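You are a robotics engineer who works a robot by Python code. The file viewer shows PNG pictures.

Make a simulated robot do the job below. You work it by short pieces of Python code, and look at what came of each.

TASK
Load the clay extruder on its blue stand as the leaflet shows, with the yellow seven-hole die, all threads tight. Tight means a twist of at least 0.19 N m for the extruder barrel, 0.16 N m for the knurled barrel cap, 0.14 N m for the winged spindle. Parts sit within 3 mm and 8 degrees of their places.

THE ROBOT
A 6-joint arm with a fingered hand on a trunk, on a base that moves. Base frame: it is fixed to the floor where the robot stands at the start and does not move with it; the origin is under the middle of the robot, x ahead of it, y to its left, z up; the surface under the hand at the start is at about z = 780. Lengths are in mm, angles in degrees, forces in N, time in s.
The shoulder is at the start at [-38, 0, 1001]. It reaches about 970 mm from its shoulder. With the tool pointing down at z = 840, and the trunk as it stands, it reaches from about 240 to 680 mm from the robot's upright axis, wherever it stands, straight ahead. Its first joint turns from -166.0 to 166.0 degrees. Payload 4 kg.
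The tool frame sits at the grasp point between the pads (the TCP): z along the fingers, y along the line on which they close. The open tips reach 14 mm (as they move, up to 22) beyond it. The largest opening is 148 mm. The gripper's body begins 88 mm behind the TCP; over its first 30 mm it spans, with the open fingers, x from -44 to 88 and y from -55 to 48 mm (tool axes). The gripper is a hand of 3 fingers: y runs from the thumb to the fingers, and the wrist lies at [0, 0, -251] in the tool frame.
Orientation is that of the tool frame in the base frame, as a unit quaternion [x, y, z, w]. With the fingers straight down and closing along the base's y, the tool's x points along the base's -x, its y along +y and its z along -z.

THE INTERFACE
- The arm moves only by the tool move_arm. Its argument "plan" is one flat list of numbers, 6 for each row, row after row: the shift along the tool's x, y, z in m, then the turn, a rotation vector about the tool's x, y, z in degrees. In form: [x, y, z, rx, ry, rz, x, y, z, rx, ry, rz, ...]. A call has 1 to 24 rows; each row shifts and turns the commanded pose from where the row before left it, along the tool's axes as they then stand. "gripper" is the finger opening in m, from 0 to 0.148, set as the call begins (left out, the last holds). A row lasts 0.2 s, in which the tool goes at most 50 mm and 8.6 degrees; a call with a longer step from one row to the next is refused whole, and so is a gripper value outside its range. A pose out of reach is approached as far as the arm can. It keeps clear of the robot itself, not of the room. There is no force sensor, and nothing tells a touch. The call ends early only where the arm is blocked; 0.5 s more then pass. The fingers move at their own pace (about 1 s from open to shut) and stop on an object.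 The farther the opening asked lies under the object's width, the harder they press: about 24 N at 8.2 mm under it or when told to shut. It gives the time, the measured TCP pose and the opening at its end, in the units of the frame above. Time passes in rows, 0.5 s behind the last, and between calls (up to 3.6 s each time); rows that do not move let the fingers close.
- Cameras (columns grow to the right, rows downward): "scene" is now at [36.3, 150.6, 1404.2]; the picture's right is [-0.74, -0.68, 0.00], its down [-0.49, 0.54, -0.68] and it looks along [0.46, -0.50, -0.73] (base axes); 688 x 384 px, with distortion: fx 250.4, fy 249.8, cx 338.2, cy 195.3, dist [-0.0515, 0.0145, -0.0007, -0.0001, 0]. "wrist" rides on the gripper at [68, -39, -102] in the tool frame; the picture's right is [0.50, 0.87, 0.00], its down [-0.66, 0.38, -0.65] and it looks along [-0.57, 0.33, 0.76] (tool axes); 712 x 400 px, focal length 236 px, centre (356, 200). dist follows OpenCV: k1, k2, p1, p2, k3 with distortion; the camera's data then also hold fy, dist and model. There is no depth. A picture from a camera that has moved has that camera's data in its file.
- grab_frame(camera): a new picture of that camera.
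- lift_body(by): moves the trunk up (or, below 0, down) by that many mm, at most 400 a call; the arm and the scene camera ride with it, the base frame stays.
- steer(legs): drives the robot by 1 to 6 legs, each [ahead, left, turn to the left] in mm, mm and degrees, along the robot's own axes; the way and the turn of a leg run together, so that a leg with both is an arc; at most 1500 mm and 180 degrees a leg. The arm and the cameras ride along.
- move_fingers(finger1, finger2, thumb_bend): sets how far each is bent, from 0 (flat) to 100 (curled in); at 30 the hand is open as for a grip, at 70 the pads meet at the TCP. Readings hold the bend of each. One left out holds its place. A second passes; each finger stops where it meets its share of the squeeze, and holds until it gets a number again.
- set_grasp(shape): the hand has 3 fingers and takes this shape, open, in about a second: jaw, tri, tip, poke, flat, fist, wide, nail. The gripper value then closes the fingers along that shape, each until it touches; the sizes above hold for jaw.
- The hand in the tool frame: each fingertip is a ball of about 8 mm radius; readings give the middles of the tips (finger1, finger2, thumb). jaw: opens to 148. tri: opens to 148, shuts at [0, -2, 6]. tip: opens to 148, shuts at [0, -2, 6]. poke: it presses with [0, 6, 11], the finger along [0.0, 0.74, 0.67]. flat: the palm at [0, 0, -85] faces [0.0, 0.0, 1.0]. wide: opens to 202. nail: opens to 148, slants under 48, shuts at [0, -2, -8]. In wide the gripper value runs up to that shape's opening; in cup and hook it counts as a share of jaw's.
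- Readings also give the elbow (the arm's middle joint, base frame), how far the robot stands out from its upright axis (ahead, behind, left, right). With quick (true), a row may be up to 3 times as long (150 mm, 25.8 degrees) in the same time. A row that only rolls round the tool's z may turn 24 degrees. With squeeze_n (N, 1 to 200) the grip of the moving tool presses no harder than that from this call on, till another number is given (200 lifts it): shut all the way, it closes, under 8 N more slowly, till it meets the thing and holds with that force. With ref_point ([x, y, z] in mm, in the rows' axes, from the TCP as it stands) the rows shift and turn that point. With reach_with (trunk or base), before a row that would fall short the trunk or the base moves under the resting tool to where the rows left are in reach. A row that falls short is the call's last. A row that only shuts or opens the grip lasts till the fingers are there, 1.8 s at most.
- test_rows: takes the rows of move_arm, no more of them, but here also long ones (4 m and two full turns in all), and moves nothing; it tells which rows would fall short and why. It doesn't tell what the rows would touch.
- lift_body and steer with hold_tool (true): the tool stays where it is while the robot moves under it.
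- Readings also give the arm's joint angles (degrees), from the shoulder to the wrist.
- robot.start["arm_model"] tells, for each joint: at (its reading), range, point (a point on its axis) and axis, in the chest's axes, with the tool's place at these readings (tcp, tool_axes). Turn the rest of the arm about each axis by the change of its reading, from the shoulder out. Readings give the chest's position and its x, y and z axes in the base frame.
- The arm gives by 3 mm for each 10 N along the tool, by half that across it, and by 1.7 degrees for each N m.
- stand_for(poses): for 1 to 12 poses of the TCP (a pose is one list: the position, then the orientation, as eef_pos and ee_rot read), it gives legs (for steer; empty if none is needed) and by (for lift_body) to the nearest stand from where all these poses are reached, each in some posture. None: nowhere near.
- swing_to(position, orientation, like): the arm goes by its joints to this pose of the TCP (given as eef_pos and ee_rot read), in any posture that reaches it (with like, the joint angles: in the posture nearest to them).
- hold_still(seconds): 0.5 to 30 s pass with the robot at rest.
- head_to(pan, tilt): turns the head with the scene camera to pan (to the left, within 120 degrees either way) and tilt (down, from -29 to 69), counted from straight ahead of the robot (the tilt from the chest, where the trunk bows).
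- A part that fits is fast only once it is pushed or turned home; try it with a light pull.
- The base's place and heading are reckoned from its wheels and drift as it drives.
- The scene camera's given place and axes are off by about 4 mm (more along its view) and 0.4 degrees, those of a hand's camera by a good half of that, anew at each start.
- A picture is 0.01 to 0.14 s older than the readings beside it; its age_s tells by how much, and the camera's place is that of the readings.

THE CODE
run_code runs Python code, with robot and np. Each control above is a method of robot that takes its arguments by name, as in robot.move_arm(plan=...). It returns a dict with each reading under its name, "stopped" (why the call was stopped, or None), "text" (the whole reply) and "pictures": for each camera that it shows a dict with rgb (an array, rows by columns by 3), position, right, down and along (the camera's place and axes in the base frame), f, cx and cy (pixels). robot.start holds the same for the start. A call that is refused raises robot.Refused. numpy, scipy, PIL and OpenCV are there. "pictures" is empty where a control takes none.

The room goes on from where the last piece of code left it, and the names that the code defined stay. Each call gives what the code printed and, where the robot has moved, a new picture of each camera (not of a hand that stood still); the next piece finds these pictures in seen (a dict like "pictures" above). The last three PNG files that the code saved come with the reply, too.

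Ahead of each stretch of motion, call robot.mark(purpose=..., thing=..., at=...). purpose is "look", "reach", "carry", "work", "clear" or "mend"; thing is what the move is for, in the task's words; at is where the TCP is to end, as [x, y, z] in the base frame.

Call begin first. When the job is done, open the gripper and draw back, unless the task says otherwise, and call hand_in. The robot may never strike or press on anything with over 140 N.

Request:
begin()

```text
The code runs in /workdir/runs/start0.
time: 0.0
eef_pos: [405.5, -136.1, 1108.5]
ee_rot: [-0.001, 1.0, 0.0, 0.0]
finger_gap: 148.0
shape: jaw
bend: [30.0, 30.0, 30.0]
fingertips: [[70.4, 42.1, 5.8], [-71.1, 41.3, 6.5], [0.3, -81.8, 5.9]]
joint angles: [20.5, 1.5, 0.0, 84.1, 4.0, 83.8, -110.5]
elbow: [77.8, -17.0, 1359.6]
trunk travel left (down, up): [-150.0, 167.0]
robot x, y, heading: [2.8, -0.7, 0.2]
stands out: [489.0, 316.0, 355.0, 260.0]
chest position: [-66.8, 0.9, 1006.1]
chest axes: [[0.9806, 0.0, -0.196], [0.0, 1.0, 0.0], [0.196, 0.0, 0.9806]]
head pan, tilt: [-47.5, 47.0]
at 0 s; pictures: scene, wrist
```

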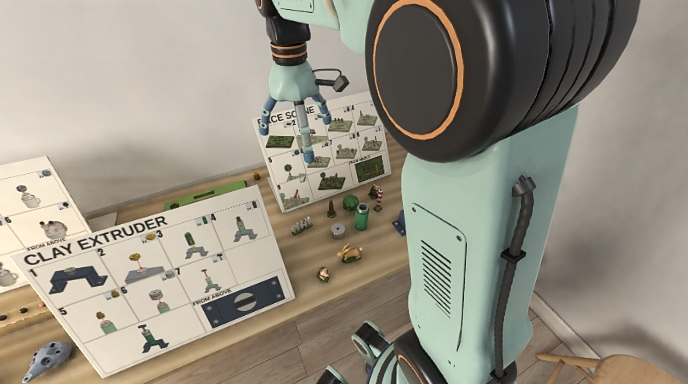

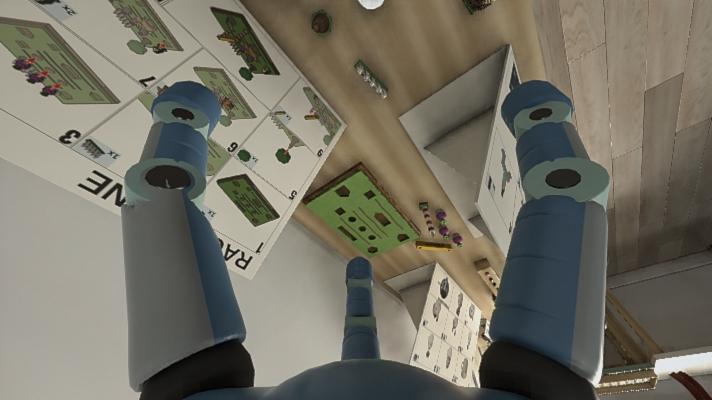

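```python
import numpy as np, cv2
from PIL import Image
s=robot.start
for k,v in s.items():
    if k not in('pictures','text'): print(k,v)
for c,p in s['pictures'].items():
    print(c,{k:v for k,v in p.items() if k!='rgb'})
def save(p,name,box=None,scale=2):
    im=p['rgb'] if isinstance(p,dict) else p
    if box: im=im[box[1]:box[3],box[0]:box[2]]
    im=cv2.resize(im,None,fx=scale,fy=scale,interpolation=cv2.INTER_CUBIC)
    Image.fromarray(im).save(name)
save(s['pictures']['scene'],'a.png',(0,170,310,384),5)
save(s['pictures']['scene'],'b.png',(240,80,440,300),5)
```

```text
stopped None
time 0.0
eef_pos [405.5, -136.1, 1108.5]
ee_rot [-0.001, 1.0, 0.0, 0.0]
finger_gap 148.0
shape jaw
bend [30.0, 30.0, 30.0]
fingertips [[70.4, 42.1, 5.8], [-71.1, 41.3, 6.5], [0.3, -81.8, 5.9]]
joint angles [20.5, 1.5, 0.0, 84.1, 4.0, 83.8, -110.5]
elbow [77.8, -17.0, 1359.6]
trunk travel left (down, up) [-150.0, 167.0]
robot x, y, heading [2.8, -0.7, 0.2]
stands out [489.0, 316.0, 355.0, 260.0]
chest position [-66.8, 0.9, 1006.1]
chest axes [[0.9806, 0.0, -0.196], [0.0, 1.0, 0.0], [0.196, 0.0, 0.9806]]
head pan, tilt [-47.5, 47.0]
arm_model {'at': [20.48, 1.51, 0.0, 84.13, 3.95, 83.76, -110.55], 'range': [[-164.0, 164.0], [-84.0, 118.0], [0.0, 0.0], [2.0, 147.0], [-164.0, 164.0], [-115.0, 115.0], [-172.0, 172.0]], 'point': [[30.0, 0.0, -167.5], [30.0, 0.0, 0.0], [32.8, -1.0, 112.3], [74.9, -16.8, 373.3], [175.5, -54.3, 419.6], [395.0, -136.3, 437.4], [408.7, -136.3, 368.8]], 'axis': [[0.0, 0.0, -1.0], [0.3498, 0.9368, 0.0], [0.0, 0.0, 0.0], [0.3498, 0.9368, 0.0], [0.9341, -0.3488, 0.076], [0.3441, 0.9364, 0.0688], [0.1961, -0.0001, -0.9806]], 'slides': [False, False, False, False, False, False, False], 'tcp': [444.2, -136.3, 191.6], 'tool_axes': [[-0.9806, -0.0001, -0.1961], [-0.0001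, 1.0, -0.0001], [0.1961, -0.0001, -0.9806]]}
scene {'position': array([  36.3,  150.6, 1404.2]), 'right': array([-0.7378, -0.675 ,  0.    ]), 'down': array([-0.4933,  0.5392, -0.6826]), 'along': array([ 0.4608, -0.5036, -0.7308]), 'f': 250.4, 'cx': 338.2, 'cy': 195.3, 'fy': 249.8, 'dist': array([-0.0515,  0.0145, -0.0007, -0.0001,  0.    ]), 'model': 'radial', 'age_s': 0.029}
wrist {'position': array([ 337.8, -176.9, 1208.9]), 'right': array([-0.4993,  0.8665, -0.0011]), 'down': array([0.6555, 0.3785, 0.6536]), 'along': array([ 0.5667,  0.3255, -0.7569]), 'f': 235.8, 'cx': 356.0, 'cy': 200.0, 'age_s': 0.03}
at 0 s; pictures: a.png, b.png
```

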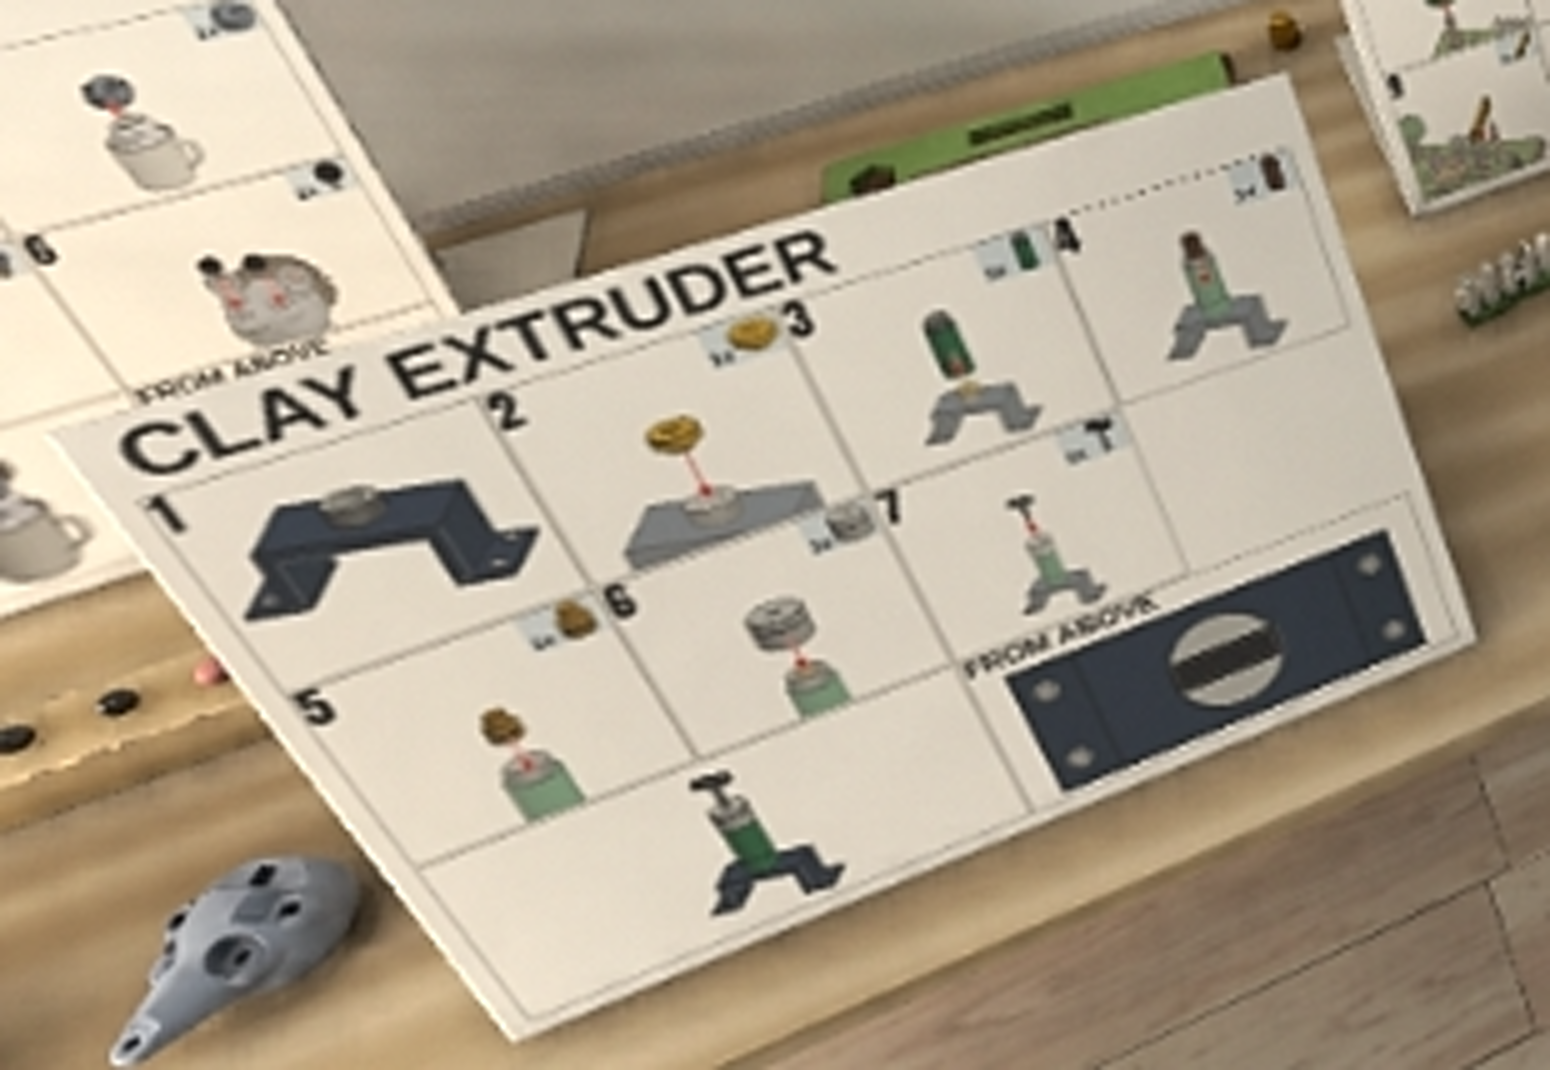

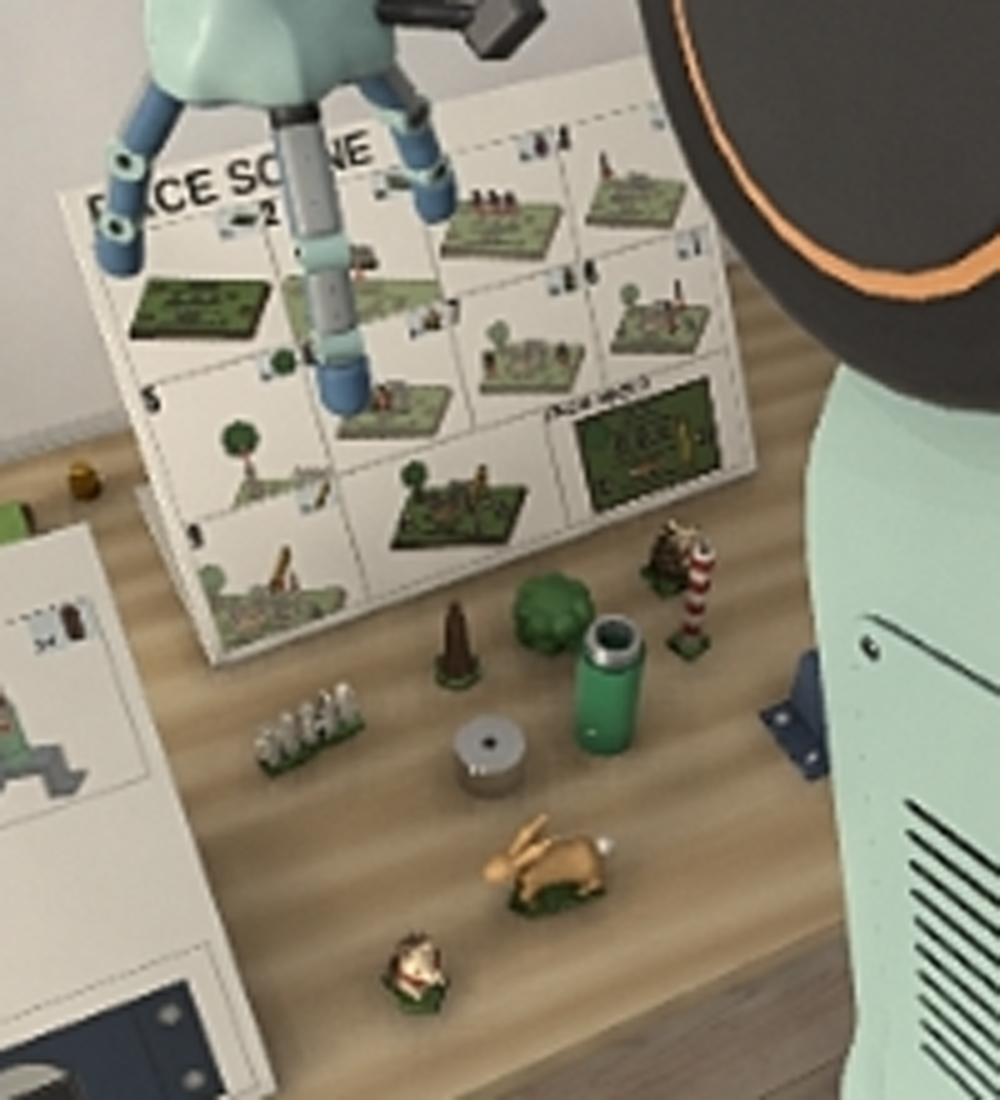

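```python
from scipy.spatial.transform import Rotation as R
def ray(p,u,v):
    if 'dist' in p:
        K=np.array([[p['f'],0,p['cx']],[0,p.get('fy',p['f']),p['cy']],[0,0,1]])
        x,y=cv2.undistortPoints(np.array([[[u,v]]],float),K,np.array(p['dist'],float))[0,0]
    else: x,y=(u-p['cx'])/p['f'],(v-p['cy'])/p['f']
    d=x*np.array(p['right'])+y*np.array(p['down'])+np.array(p['along'])
    return np.array(p['position'],float),d/np.linalg.norm(d)
def onz(p,u,v,z=780):
    o,d=ray(p,u,v); return o+d*(z-o[2])/d[2]
def proj(p,P):
    P=np.atleast_2d(np.array(P,float))-np.array(p['position'])
    c=np.stack([P@p['right'],P@p['down'],P@p['along']],1)
    x=c[:,0]/c[:,2];y=c[:,1]/c[:,2]
    if 'dist' in p:
        k1,k2,p1,p2,k3=p['dist'];r2=x*x+y*y;g=1+k1*r2+k2*r2*r2+k3*r2**3
        x,y=x*g+2*p1*x*y+p2*(r2+2*x*x),y*g+p1*(r2+2*y*y)+2*p2*x*y
    return np.stack([p['cx']+p['f']*x,p['cy']+p.get('fy',p['f'])*y],1)
def tri(obs):
    A=np.zeros((3,3));b=np.zeros(3)
    for p,u,v in obs:
        o,d=ray(p,u,v);M=np.eye(3)-np.outer(d,d);A+=M;b+=M@o
    X=np.linalg.solve(A,b)
    return X,[np.round(proj(p,X)[0]-[u,v],1) for p,u,v in obs]
np.set_printoptions(precision=1,suppress=True)
S0=s['pictures']['scene'];W0=s['pictures']['wrist']
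for n,(u,v) in dict(barrel=(361,227),cap=(338,236),stand=(399,229),rabbit=(351,259),hedge=(323,277),fence=(302,230),tree=(331,215),pole=(378,209),leafBR=(295,298),leafBL=(103,377),raceBL=(283,213),raceBR=(391,174),edge1=(200,358),edge2=(408,264),back1=(90,213),back2=(265,168),yellow=(257,177)).items():
    print(n,onz(S0,u,v))
save(W0,'a.png',None,2)
save(S0,'b.png',None,2)
```

```text
barrel [ 288.9 -228.6  780. ]
cap [ 318.6 -157.   780. ]
stand [ 198.6 -300.6  780. ]
rabbit [ 240.8 -125.2  780. ]
hedge [260.7 -35.5 780. ]
fence [413.5 -99.4 780. ]
tree [ 388.8 -200.7  780. ]
pole [ 293.2 -321.8  780. ]
leafBR [272.8  51.  780. ]
leafBL [440.3 436.  780. ]
raceBL [ 507.9 -102.5  780. ]
raceBR [ 358.4 -492.1  780. ]
edge1 [324.3 278.7 780. ]
edge2 [ 115.4 -218.3  780. ]
back1 [982.2 336.1 780. ]
back2 [ 732.6 -196.3  780. ]
yellow [ 712.8 -145.8  780. ]
at 0 s; pictures: a.png, b.png
```

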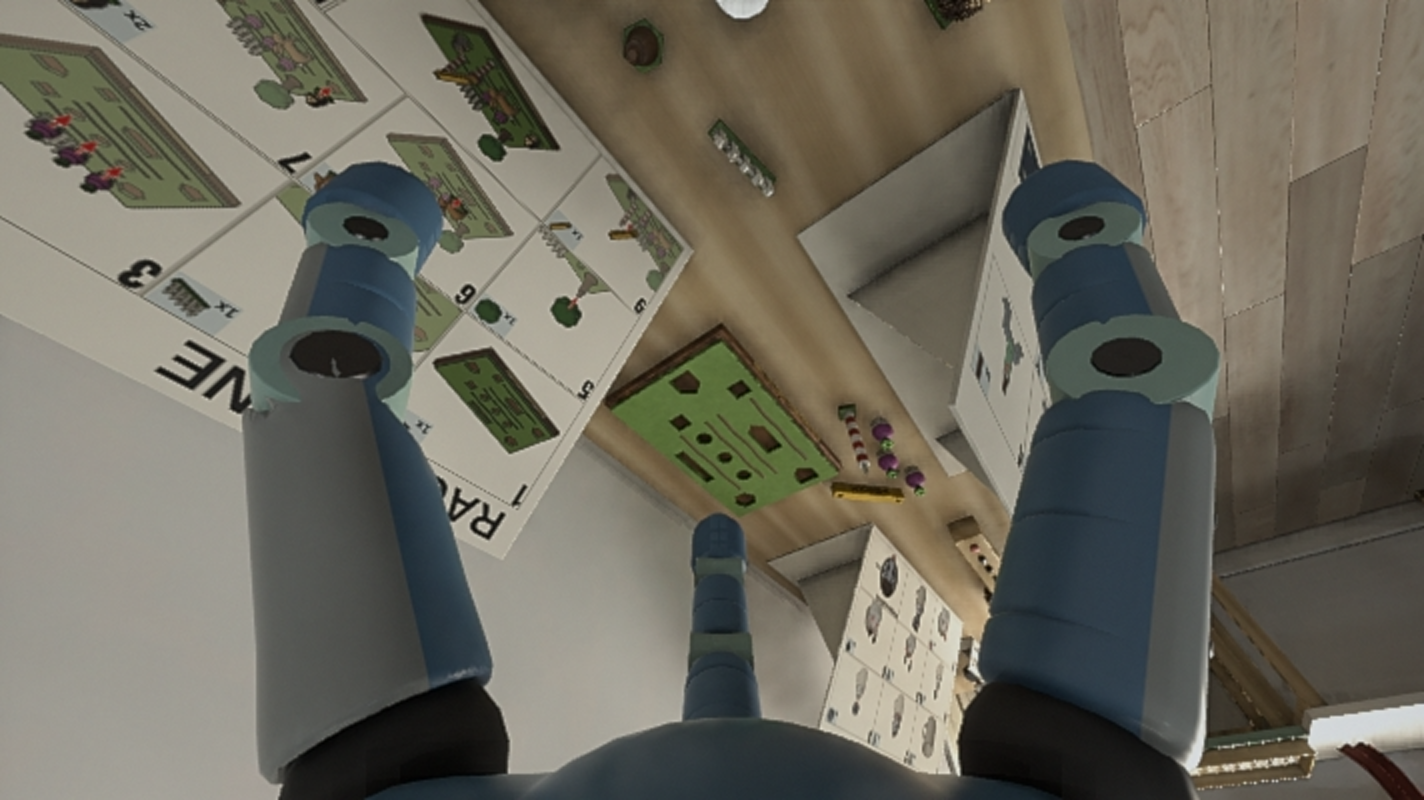

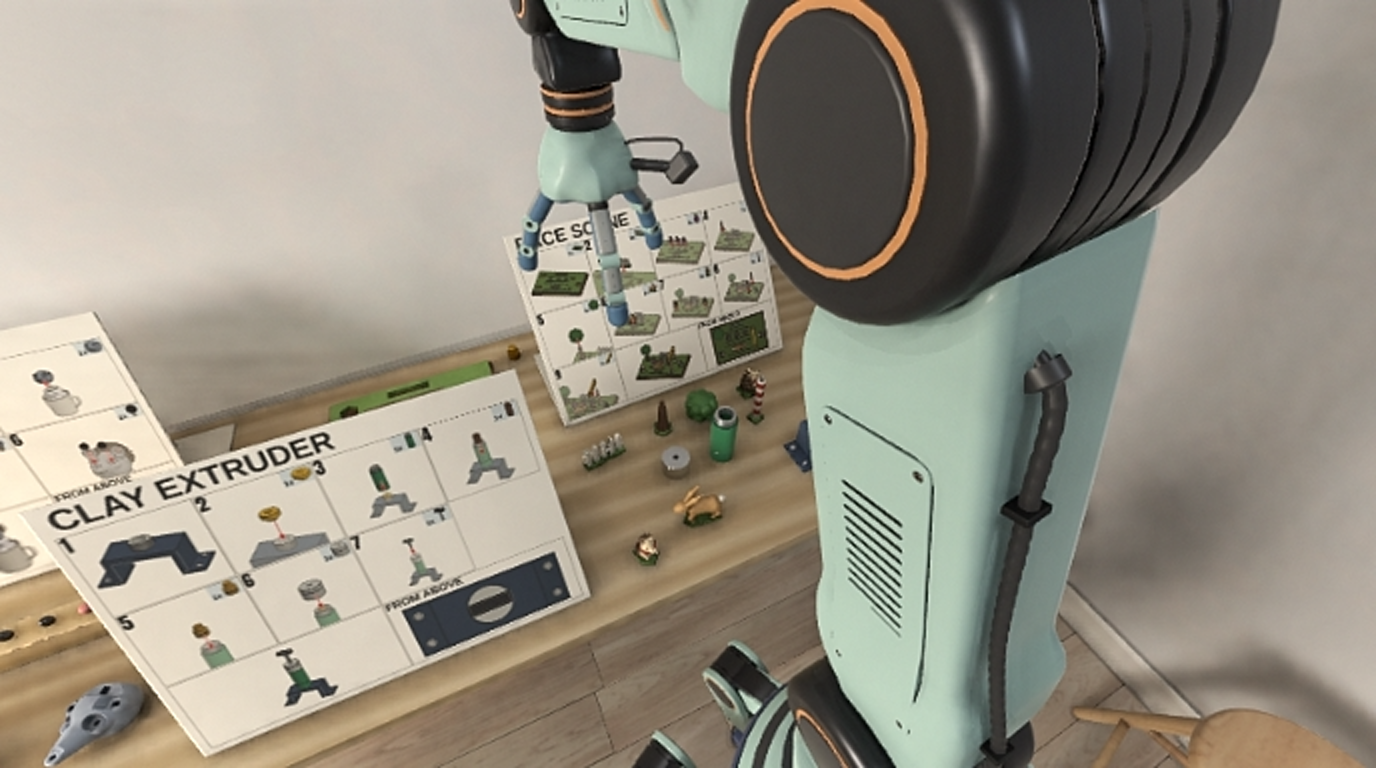

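```python
for n,(u,v,z) in dict(wall1=(535,298,0),wall2=(590,357,0),chairleg=(537,356,0),seat=(605,358,450),wheel=(370,335,100)).items():
    print(n,onz(S0,u,v,z))
robot.mark(purpose="look",thing="clay extruder parts and the room to the right",at=[405,-136,1108])
r=robot.head_to(pan=-105,tilt=45)
print(r['text'])
```

```text
wall1 [-444.3 -980.5    0. ]
wall2 [-730.7 -846.9   -0. ]
chairleg [-532.  -676.3    0. ]
seat [-522.6 -557.5  450. ]
wheel [ 135.1 -180.4  100. ]
time: 1.7
eef_pos: [405.5, -136.1, 1108.5]
ee_rot: [-0.001, 1.0, 0.0, 0.0]
finger_gap: 148.0
shape: jaw
bend: [30.0, 30.0, 30.0]
fingertips: [[70.4, 42.1, 5.8], [-71.1, 41.3, 6.5], [0.3, -81.8, 5.9]]
joint angles: [20.5, 1.5, 0.0, 84.1, 4.0, 83.8, -110.5]
elbow: [77.8, -17.0, 1359.6]
trunk travel left (down, up): [-150.0, 167.0]
robot x, y, heading: [2.8, -0.7, 0.2]
stands out: [489.0, 316.0, 339.0, 260.0]
chest position: [-66.8, 0.9, 1006.1]
chest axes: [[0.9806, 0.0, -0.196], [0.0, 1.0, 0.0], [0.196, 0.0, 0.9806]]
head pan, tilt: [-105.0, 45.0]
at 2 s; pictures: scene, wrist
```

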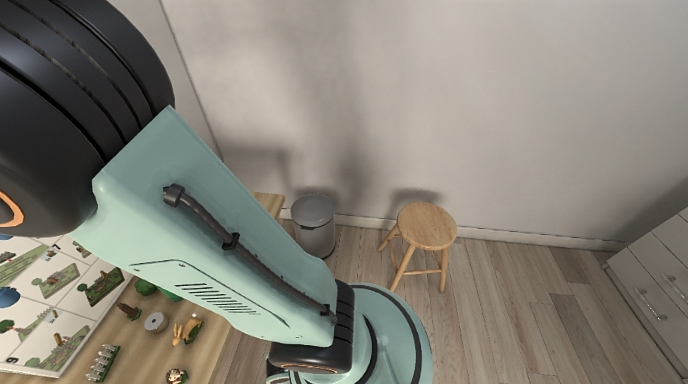

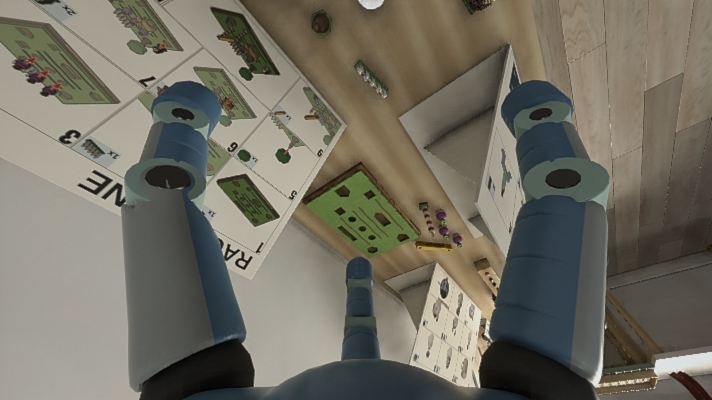

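```python
S1=seen['scene']
print({k:v for k,v in S1.items() if k!='rgb'})
for n,(u,v,z) in dict(tablecorner=(284,196,780),tablec2=(277,217,780),tabedge=(210,383,780),tabend=(256,192,780),wall1=(345,226,0),wall2=(600,254,0),binbase=(318,258,0),bintop=(313,208,300),stool1=(380,250,0),stool2=(393,290,0),stool3=(443,292,0),seat=(427,225,450),base1=(432,350,150),base2=(375,285,150),cap=(155,322,805),rabbit=(188,332,780)).items():
    print(n,onz(S1,u,v,z))
save(S1,'a.png',(0,150,480,384),3)
print(tri([(S0,338.0,228.7),(S1,155,320.5)]))
```

```text
{'position': array([ -39.3,  130.6, 1407. ]), 'right': array([-1. ,  0.3,  0. ]), 'down': array([ 0.2,  0.7, -0.7]), 'along': array([-0.2, -0.7, -0.7]), 'f': 250.4, 'cx': 338.2, 'cy': 195.3, 'fy': 249.8, 'dist': array([-0.1,  0. , -0. , -0. ,  0. ]), 'model': 'radial', 'age_s': 0.025}
tablecorner [ -14.9 -521.3  780. ]
tablec2 [  18.1 -429.6  780. ]
tabedge [196.1 -12.7 780. ]
tabend [  81.1 -568.   780. ]
wall1 [-369.4 -918.6    0. ]
wall2 [-1943.1  -241.6     0. ]
binbase [-131.9 -714.8    0. ]
bintop [-152.4 -874.1  300. ]
stool1 [-535.7 -668.1    0. ]
stool2 [-508.6 -393.7    0. ]
stool3 [-784.1 -304.     0. ]
seat [-650.5 -484.7  450. ]
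base1 [-515.1  -32.3  150. ]
base2 [-378.1 -388.3  150. ]
cap [ 320.6 -159.4  805. ]
rabbit [ 254.1 -128.5  780. ]
(array([ 334.1, -173.6,  784.4]), [array([-0.1,  0.2]), array([-0.1, -0.2])])
at 2 s; pictures: a.png
```

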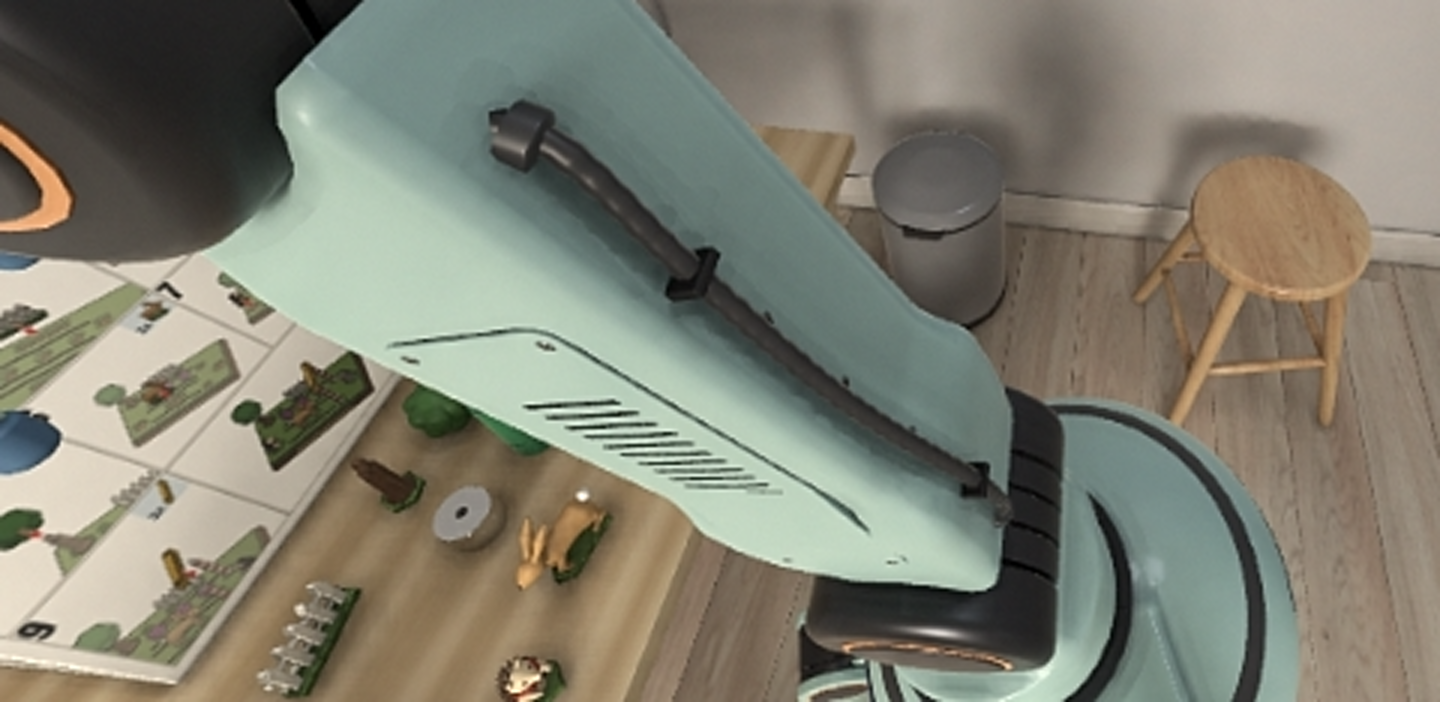

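```python
np.set_printoptions(precision=2,suppress=True)
print('race TL',tri([(S0,251.7,118),(W0,251,279)]))
print('race BL',tri([(S0,283,213),(W0,346,125.5)]))
print('clay BR',tri([(S0,295,298),(W0,509,44.5)]))
print('clay TR',tri([(S0,257.5,184.5),(W0,476,203)]))
print('cap',tri([(S0,338,228.7),(W0,371,-4)]))
print('trunk',tri([(S0,331.3,200.5),(W0,319,21)]))
```

```text
race TL (array([ 649.75, -156.21, 1041.5 ]), [array([-0.2, -0.4]), array([ 0.4, -0.8])])
race BL (array([ 506.67, -101.87,  781.65]), [array([-0., -0.]), array([-0., -0.])])
clay BR (array([270.58,  51.38, 784.5 ]), [array([0.2, 0. ]), array([-0.1,  0.4])])
clay TR (array([ 407.76,   -7.77, 1043.99]), [array([-0.3, -0.2]), array([ 0.1, -0.8])])
cap (array([ 326.3 , -162.14,  804.61]), [array([-0.8, -0. ]), array([-0.3, -2.3])])
trunk (array([ 382.26, -202.38,  852.69]), [array([1.2, 0. ]), array([0.9, 3.4])])
at 2 s; pictures: none, as the robot has not moved
```

```python
robot.mark(purpose="reach",thing="blue stand and extruder parts",at=[191,-383,1108])
r=robot.steer(legs=[[0,0,-45]])
print(r['text'])
robot.mark(purpose="look",thing="blue stand and extruder parts",at=[191,-383,1108])
r=robot.head_to(pan=-22,tilt=50)
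print(r['text'])
```

```text
time: 4.0
eef_pos: [197.7, -379.4, 1107.5]
ee_rot: [0.375, 0.927, 0.0, 0.001]
finger_gap: 148.0
shape: jaw
bend: [30.0, 30.0, 30.0]
fingertips: [[70.4, 42.1, 5.8], [-71.1, 41.3, 6.5], [0.3, -81.8, 5.9]]
joint angles: [20.5, 1.5, 0.0, 84.1, 4.0, 83.8, -110.6]
elbow: [47.7, -66.8, 1359.2]
trunk travel left (down, up): [-150.0, 167.0]
robot x, y, heading: [2.2, 0.2, -44.0]
stands out: [489.0, 316.0, 340.0, 260.0]
chest position: [-47.1, 46.7, 1006.5]
chest axes: [[0.7057, -0.6809, -0.1961], [0.6943, 0.7197, -0.0001], [0.1412, -0.1361, 0.9806]]
head pan, tilt: [-105.0, 45.0]
time: 6.0
eef_pos: [197.8, -379.4, 1107.5]
ee_rot: [0.375, 0.927, -0.001, 0.0]
finger_gap: 148.0
shape: jaw
bend: [30.0, 30.0, 30.0]
fingertips: [[70.4, 42.1, 5.8], [-71.1, 41.3, 6.5], [0.3, -81.8, 5.9]]
joint angles: [20.5, 1.5, 0.0, 84.1, 4.0, 83.8, -110.5]
elbow: [47.7, -66.8, 1359.2]
trunk travel left (down, up): [-150.0, 167.0]
robot x, y, heading: [2.2, 0.2, -44.0]
stands out: [489.0, 316.0, 355.0, 260.0]
chest position: [-47.2, 46.6, 1006.5]
chest axes: [[0.7059, -0.6807, -0.196], [0.6942, 0.7198, 0.0], [0.1411, -0.1361, 0.9806]]
head pan, tilt: [-22.0, 50.0]
at 6 s; pictures: scene, wrist
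```

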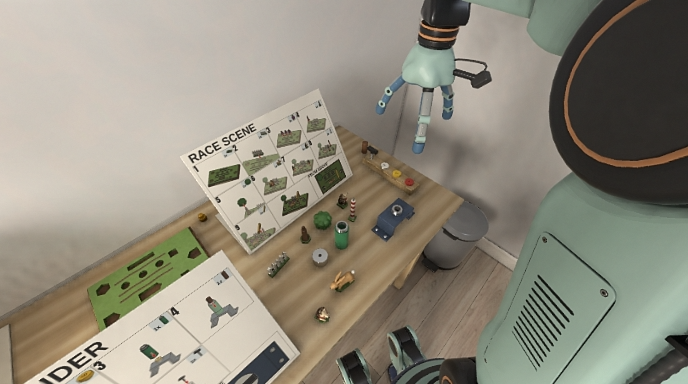

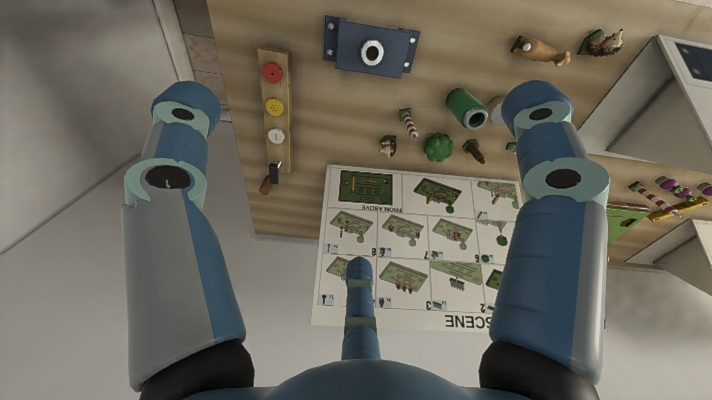

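```python
S2=seen['scene'];W2=seen['wrist']
save(S2,'a.png',(290,125,470,275),7)
save(W2,'b.png',(230,0,530,210),5)
save(S2,'c.png',(170,190,240,240),10)
```

```text
at 6 s; pictures: a.png, b.png, c.png
```

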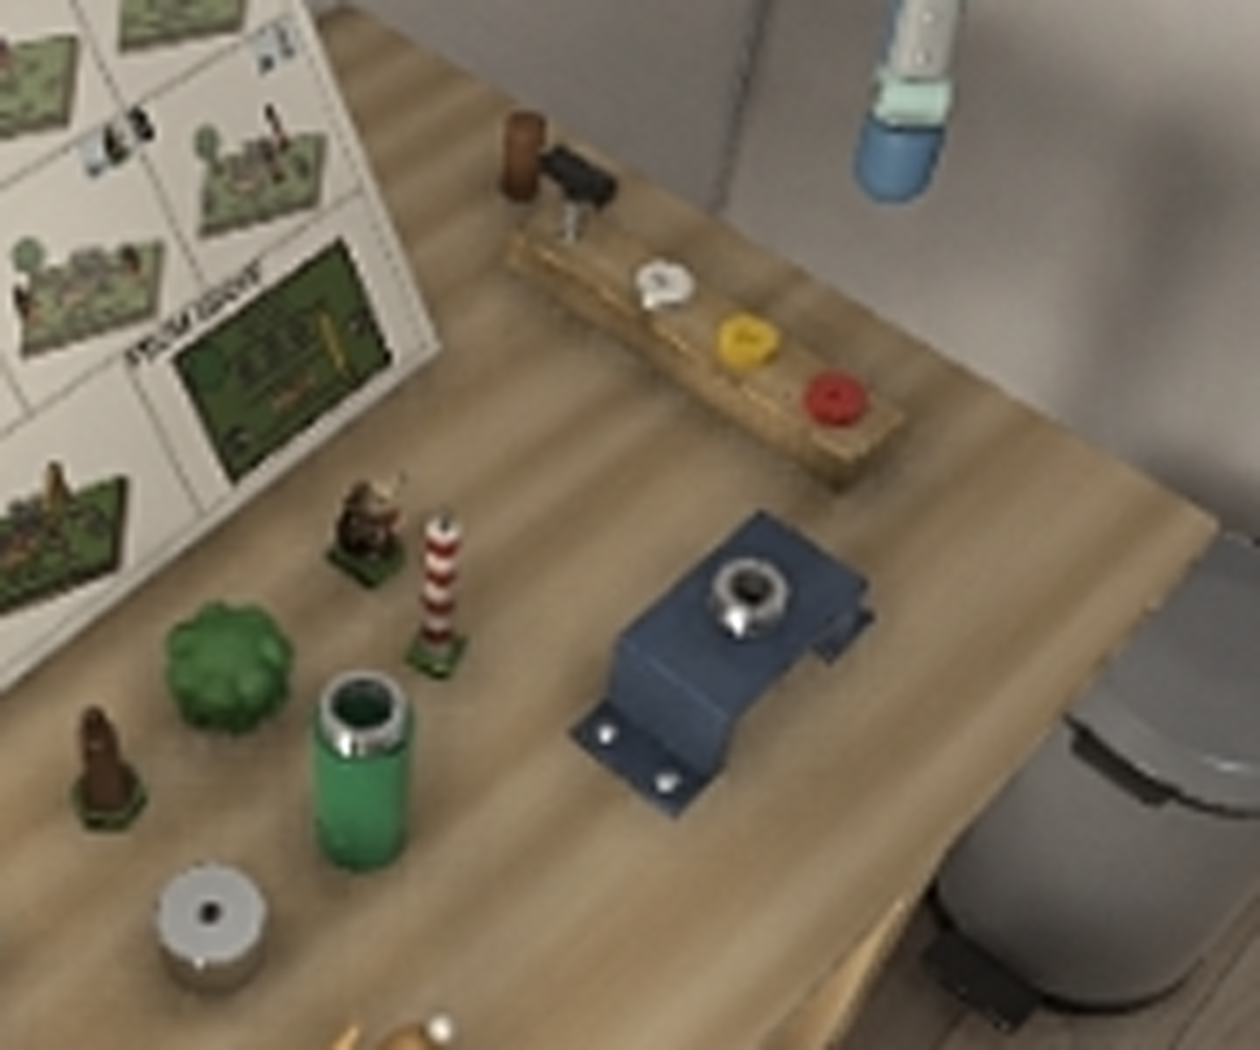

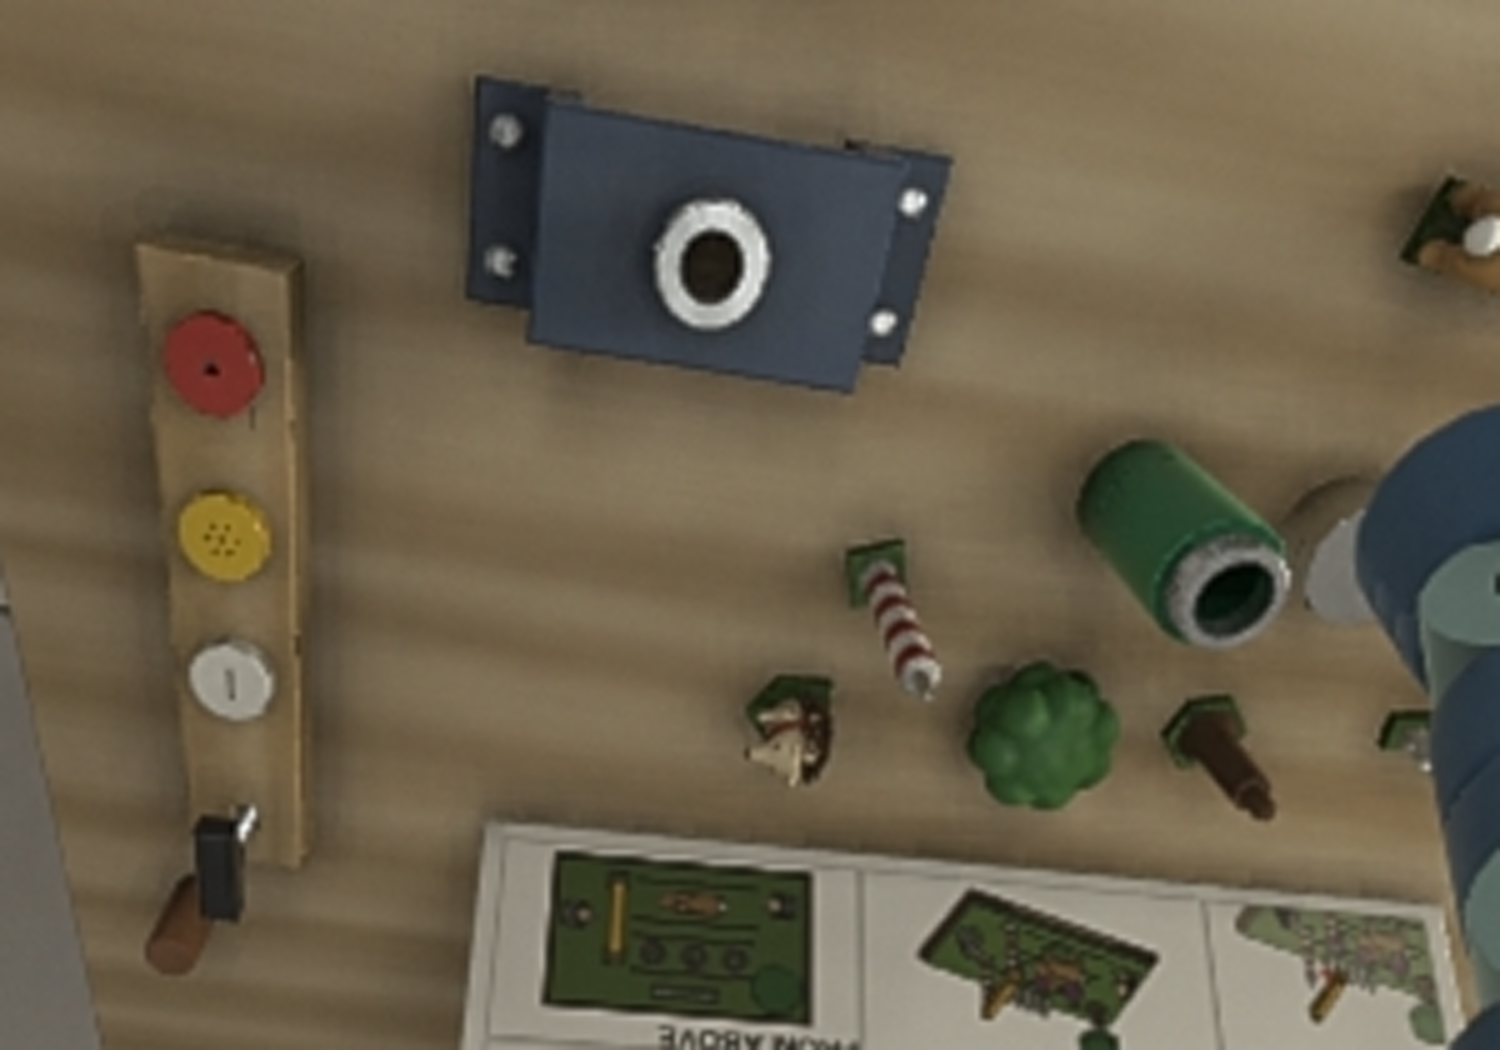

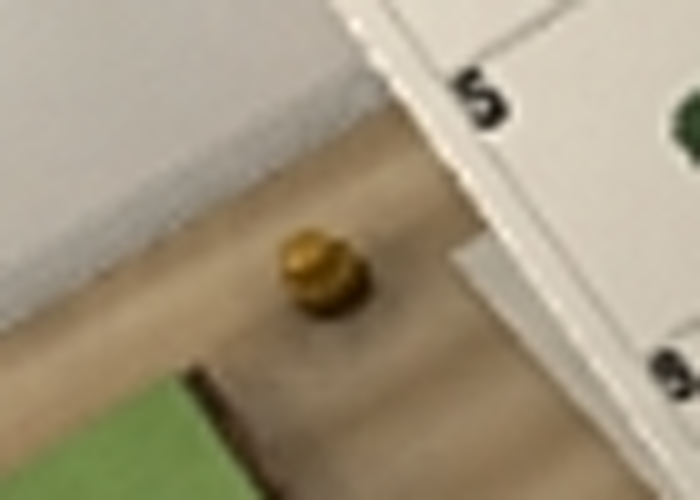

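```python
def a_(x,y): return (S2,290+(x+.5)/7-.5,125+(y+.5)/7-.5)
def b_(x,y): return (W2,230+(x+.5)/5-.5,(y+.5)/5-.5)
pts=dict(ring=[a_(749,588),b_(712,265)],
 yel=[a_(748,337),b_(222,538)],red=[a_(836,395),b_(211,367)],white=[a_(664,281),b_(230,683)],
 barreltop=[a_(362,705),b_(1231,594)],
 claytop=[a_(524,122),b_(170,950)],
 wing=[a_(578,168),b_(218,876)],
 screw1=[a_(606,734),b_(883,322)],screw2=[a_(667,780),b_(913,202)],
 standc1=[a_(762,511),b_(528,341)],standc2=[a_(622,636),b_(853,392)],standc3=[a_(868,581),b_(549,97)],
 rackc=[a_(905,415),b_(136,243)],
 poletop=[a_(444,520),b_(924,686)],trunktop=[a_(93,712),b_(1264,808)],raceBR=[a_(441,347),b_(487,822)],
 tree=[a_(228,665),b_(1043,735)])
for k,v in pts.items(): print(k,*tri(v))
print('piston',tri([(S0,256.6,176.0),(S2,202.0,217.0)]), onz(S2,202.3,218.3,785),onz(S0,256.8,177.3,785))
print('cap',tri([(S0,337.5,228.2),a_(211,912)]), onz(S2,*a_(211,912)[1:],805))
for n,(u,v) in dict(back1=(170,223),back2=(60,287),back3=(341,126),corner=(464,199)).items(): print(n,onz(S2,u,v))
print('raceTL',tri([(S0,251.7,118),(S2,180,155)]),'TR',tri([(W2,311,325),(S2,318.5,89)]))
print(W2['position'],S2['position'])
```

```text
ring [ 183.8  -356.16  841.08] [array([0.8, 0.4]), array([0.1, 2.1])]
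yel [ 227.21 -533.01  803.86] [array([0.4, 0.3]), array([0.1, 1.1])]
red [ 178.62 -511.62  804.98] [array([0.6, 0.3]), array([0.3, 1.5])]
white [ 276.36 -555.02  802.96] [array([0.3, 0.3]), array([0. , 0.8])]
barreltop [ 296.34 -225.21  869.83] [array([0.5, 0.4]), array([-0.2,  1.2])]
claytop [ 379.52 -632.35  812.46] [array([0.2, 0.4]), array([-0.1,  0.8])]
wing [ 334.01 -579.19  837.45] [array([0.1, 0.2]), array([-0.1,  0.4])]
screw1 [ 220.65 -305.16  783.64] [array([0.4, 0.3]), array([-0.,  1.])]
screw2 [ 190.74 -293.3   785.36] [array([0.5, 0.3]), array([-0. ,  1.3])]
standc1 [ 191.29 -411.45  825.04] [array([0.5, 0.3]), array([0.1, 1.2])]
standc2 [ 225.67 -321.81  829.6 ] [array([0.3, 0.2]), array([-0. ,  0.7])]
standc3 [ 139.87 -389.15  829.42] [array([1. , 0.4]), array([0.4, 2.8])]
rackc [ 144.93 -520.79  796.65] [array([0.9, 0.4]), array([0.7, 2.4])]
poletop [ 301.7  -315.31  872.18] [array([0.2, 0.2]), array([-0.1,  0.5])]
trunktop [ 394.19 -196.82  843.85] [array([0.3, 0.4]), array([-0.1,  0.7])]
raceBR [ 368.12 -487.92  781.17] [array([0.1, 0.2]), array([-0. ,  0.4])]
tree [ 372.45 -262.62  799.94] [array([0.4, 0.4]), array([-0.1,  0.8])]
piston (array([ 683.56, -125.38,  816.01]), [array([-2. ,  0.2]), array([ 2.4, -0.9])]) [ 711.25 -127.87  785.  ] [ 706.61 -142.01  785.  ]
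cap (array([ 328.3 , -161.84,  803.44]), [array([-0.9,  0.4]), array([ 0.8, -0.7])]) [ 328.84 -158.53  805.  ]
back1 [794.16 -75.13 780.  ]
back2 [900.08 188.72 780.  ]
back3 [ 520.83 -735.99  780.  ]
corner [  -1.73 -532.4   780.  ]
raceTL (array([ 642.69, -146.54, 1046.55]), [array([-2.1,  0.2]), array([ 2.7, -0.9])]) TR (array([ 508.13, -535.43, 1043.4 ]), [array([ 1.1, -2.5]), array([-0.1, -1.4])])
[ 121.  -362.5 1209.8] [ 164.4   92.8 1399.9]
at 6 s; pictures: none, as the robot has not moved
```

```python
from scipy.spatial.transform import Slerp
from scipy.interpolate import CubicSpline, PchipInterpolator
LOG=[];cur={}
def Rd(psi): return R.from_euler('z',psi,degrees=True)*R.from_quat([0,1,0,0])
def psi_of(Rm):
    y=Rm.apply([0,1,0]);return np.degrees(np.arctan2(-y[0],y[1]))
def upd(r,show=True):
    global cur
    cur=r
    if r.get('pictures'):
        LOG.append(r)
    if show:
        Rm=R.from_quat(r['ee_rot']);z=Rm.apply([0,0,1])
        print('t',r['time'],'pos',r['eef_pos'],'psi %.2f'%psi_of(Rm),'zax',np.round(z,4).tolist(),'gap',r['finger_gap'],'j',r['joint angles'],'stop',r['stopped'],'#',len(LOG)-1)
        print('   tips',r['fingertips'],'bend',r['bend'])
    return r
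def pose(): return np.array(cur['eef_pos'],float),R.from_quat(cur['ee_rot'])
def rows_from(P,Rs):
    out=[]
    for i in range(1,len(P)):
        out.append(np.r_[Rs[i-1].inv().apply(P[i]-P[i-1])/1000,(Rs[i-1].inv()*Rs[i]).as_rotvec(degrees=True)])
    return np.array(out)
def plan_path(wps,vmax=40,wmax=8.0,start=None,nmin=2):
    # wps: list of (pos, Rotation); smooth curve through them, eased at both ends
    p0,R0=start if start is not None else pose()
    P=[p0]+[np.array(w[0],float) for w in wps];Q=[R0]+[w[1] for w in wps]
    d=[max(np.linalg.norm(P[i+1]-P[i])/vmax,np.degrees((Q[i].inv()*Q[i+1]).magnitude())/wmax,1e-3) for i in range(len(wps))]
    t=np.r_[0,np.cumsum(d)]
    sp=PchipInterpolator(t,np.array(P)) if len(P)>2 else (lambda x:P[0]+np.outer(x/t[-1],P[1]-P[0]))
    sl=Slerp(t,R.concatenate(Q))
    n=max(nmin,int(np.ceil(t[-1])))
    while True:
        w=np.ones(n)
        if n>=3: w[0]=w[-1]=0.5
        if n>=8: w[0]=w[-1]=0.35;w[1]=w[-2]=0.75
        u=np.clip(np.r_[0,np.cumsum(w)]/w.sum()*t[-1],0,t[-1])
        rows=rows_from(sp(u),sl(u))
        if np.linalg.norm(rows[:,:3],axis=1).max()*1000<=min(49.5,vmax*1.2) and np.linalg.norm(rows[:,3:],axis=1).max()<=8.55: return rows
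        n+=1
def run_rows(rows,**kw):
    rows=np.array(rows,float).reshape(-1,6)
    k=int(np.ceil(len(rows)/24));r=None
    for ch in np.array_split(rows,k):
        r=upd(robot.move_arm(plan=[float(x) for x in ch.ravel()],**kw))
        kw.pop('gripper',None)
        if r['stopped']: print(r['text']);break
    return r
def go(wps,vmax=40,wmax=8.0,nmin=2,**kw): return run_rows(plan_path(wps,vmax,wmax,nmin=nmin),**kw)
upd(r)
robot.mark(purpose="reach",thing="yellow seven-hole die",at=[227,-533,885])
r=go([([227,-533,885],Rd(-44))])
print(r['text'])
```

```text
t 6.0 pos [197.8, -379.4, 1107.5] psi -44.05 zax [-0.0008, -0.0019, -1.0] gap 148.0 j [20.5, 1.5, 0.0, 84.1, 4.0, 83.8, -110.5] stop None # -1
   tips [[70.4, 42.1, 5.8], [-71.1, 41.3, 6.5], [0.3, -81.8, 5.9]] bend [30.0, 30.0, 30.0]
t 7.7 pos [224.8, -531.8, 882.8] psi -44.05 zax [0.0, 0.0, -1.0] gap 148.0 j [23.1, 32.8, 0.0, 72.1, 4.9, 64.9, -114.8] stop None # -1
   tips [[70.4, 42.1, 5.8], [-71.1, 41.3, 6.5], [0.3, -81.8, 5.9]] bend [30.0, 30.0, 30.0]
time: 7.7
eef_pos: [224.8, -531.8, 882.8]
ee_rot: [0.375, 0.927, 0.0, 0.0]
finger_gap: 148.0
shape: jaw
bend: [30.0, 30.0, 30.0]
fingertips: [[70.4, 42.1, 5.8], [-71.1, 41.3, 6.5], [0.3, -81.8, 5.9]]
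joint angles: [23.1, 32.8, 0.0, 72.1, 4.9, 64.9, -114.8]
elbow: [102.8, -229.7, 1247.5]
joints allow a turn about the tool's z of: [280.0, -50.0]
trunk travel left (down, up): [-150.0, 167.0]
robot x, y, heading: [2.2, 0.2, -44.0]
stands out: [614.0, 316.0, 355.0, 317.0]
chest position: [-47.2, 46.5, 1006.6]
chest axes: [[0.7059, -0.6806, -0.1961], [0.6941, 0.7198, 0.0001], [0.1411, -0.1362, 0.9806]]
head pan, tilt: [-22.0, 50.1]
at 8 s; pictures: scene, wrist
```

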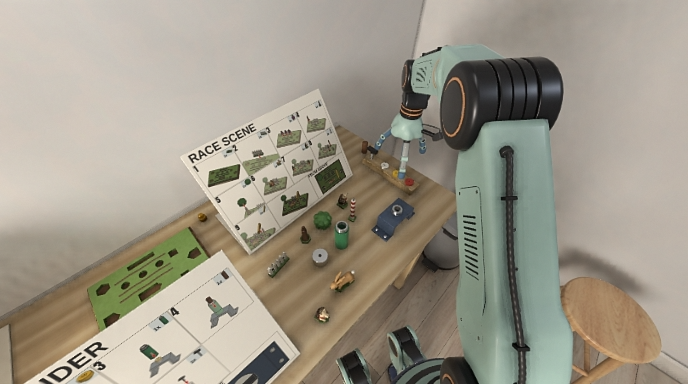

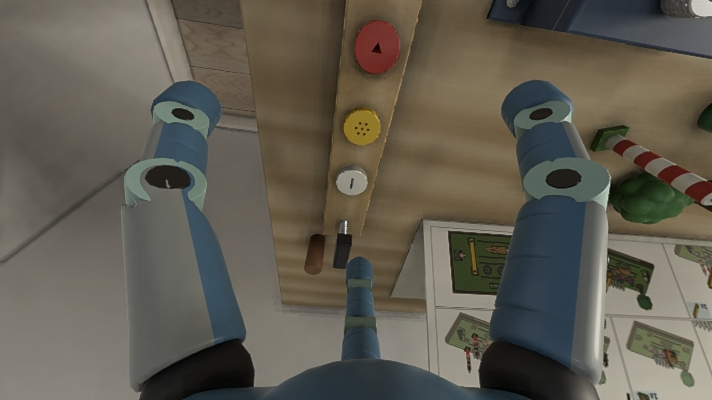

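```python
W3=seen['wrist'];S3=seen['scene']
save(W3,'a.png',(310,90,410,210),10)
save(W3,'b.png',(290,200,380,290),10)
save(W3,'c.png',(320,0,440,100),9)
print({k:v for k,v in W3.items() if k!='rgb'})
print(r.keys())
```

```text
{'position': array([ 148.2, -513.2,  985.2]), 'right': array([0.24, 0.97, 0.  ]), 'down': array([ 0.73, -0.18,  0.65]), 'along': array([ 0.64, -0.15, -0.76]), 'f': 235.8, 'cx': 356.0, 'cy': 200.0, 'age_s': 0.04}
dict_keys(['stopped', 'text', 'time', 'eef_pos', 'ee_rot', 'finger_gap', 'shape', 'bend', 'fingertips', 'joint angles', 'elbow', "joints allow a turn about the tool's z of", 'trunk travel left (down, up)', 'robot x, y, heading', 'stands out', 'chest position', 'chest axes', 'head pan, tilt', 'pictures'])
at 8 s; pictures: a.png, b.png, c.png
```

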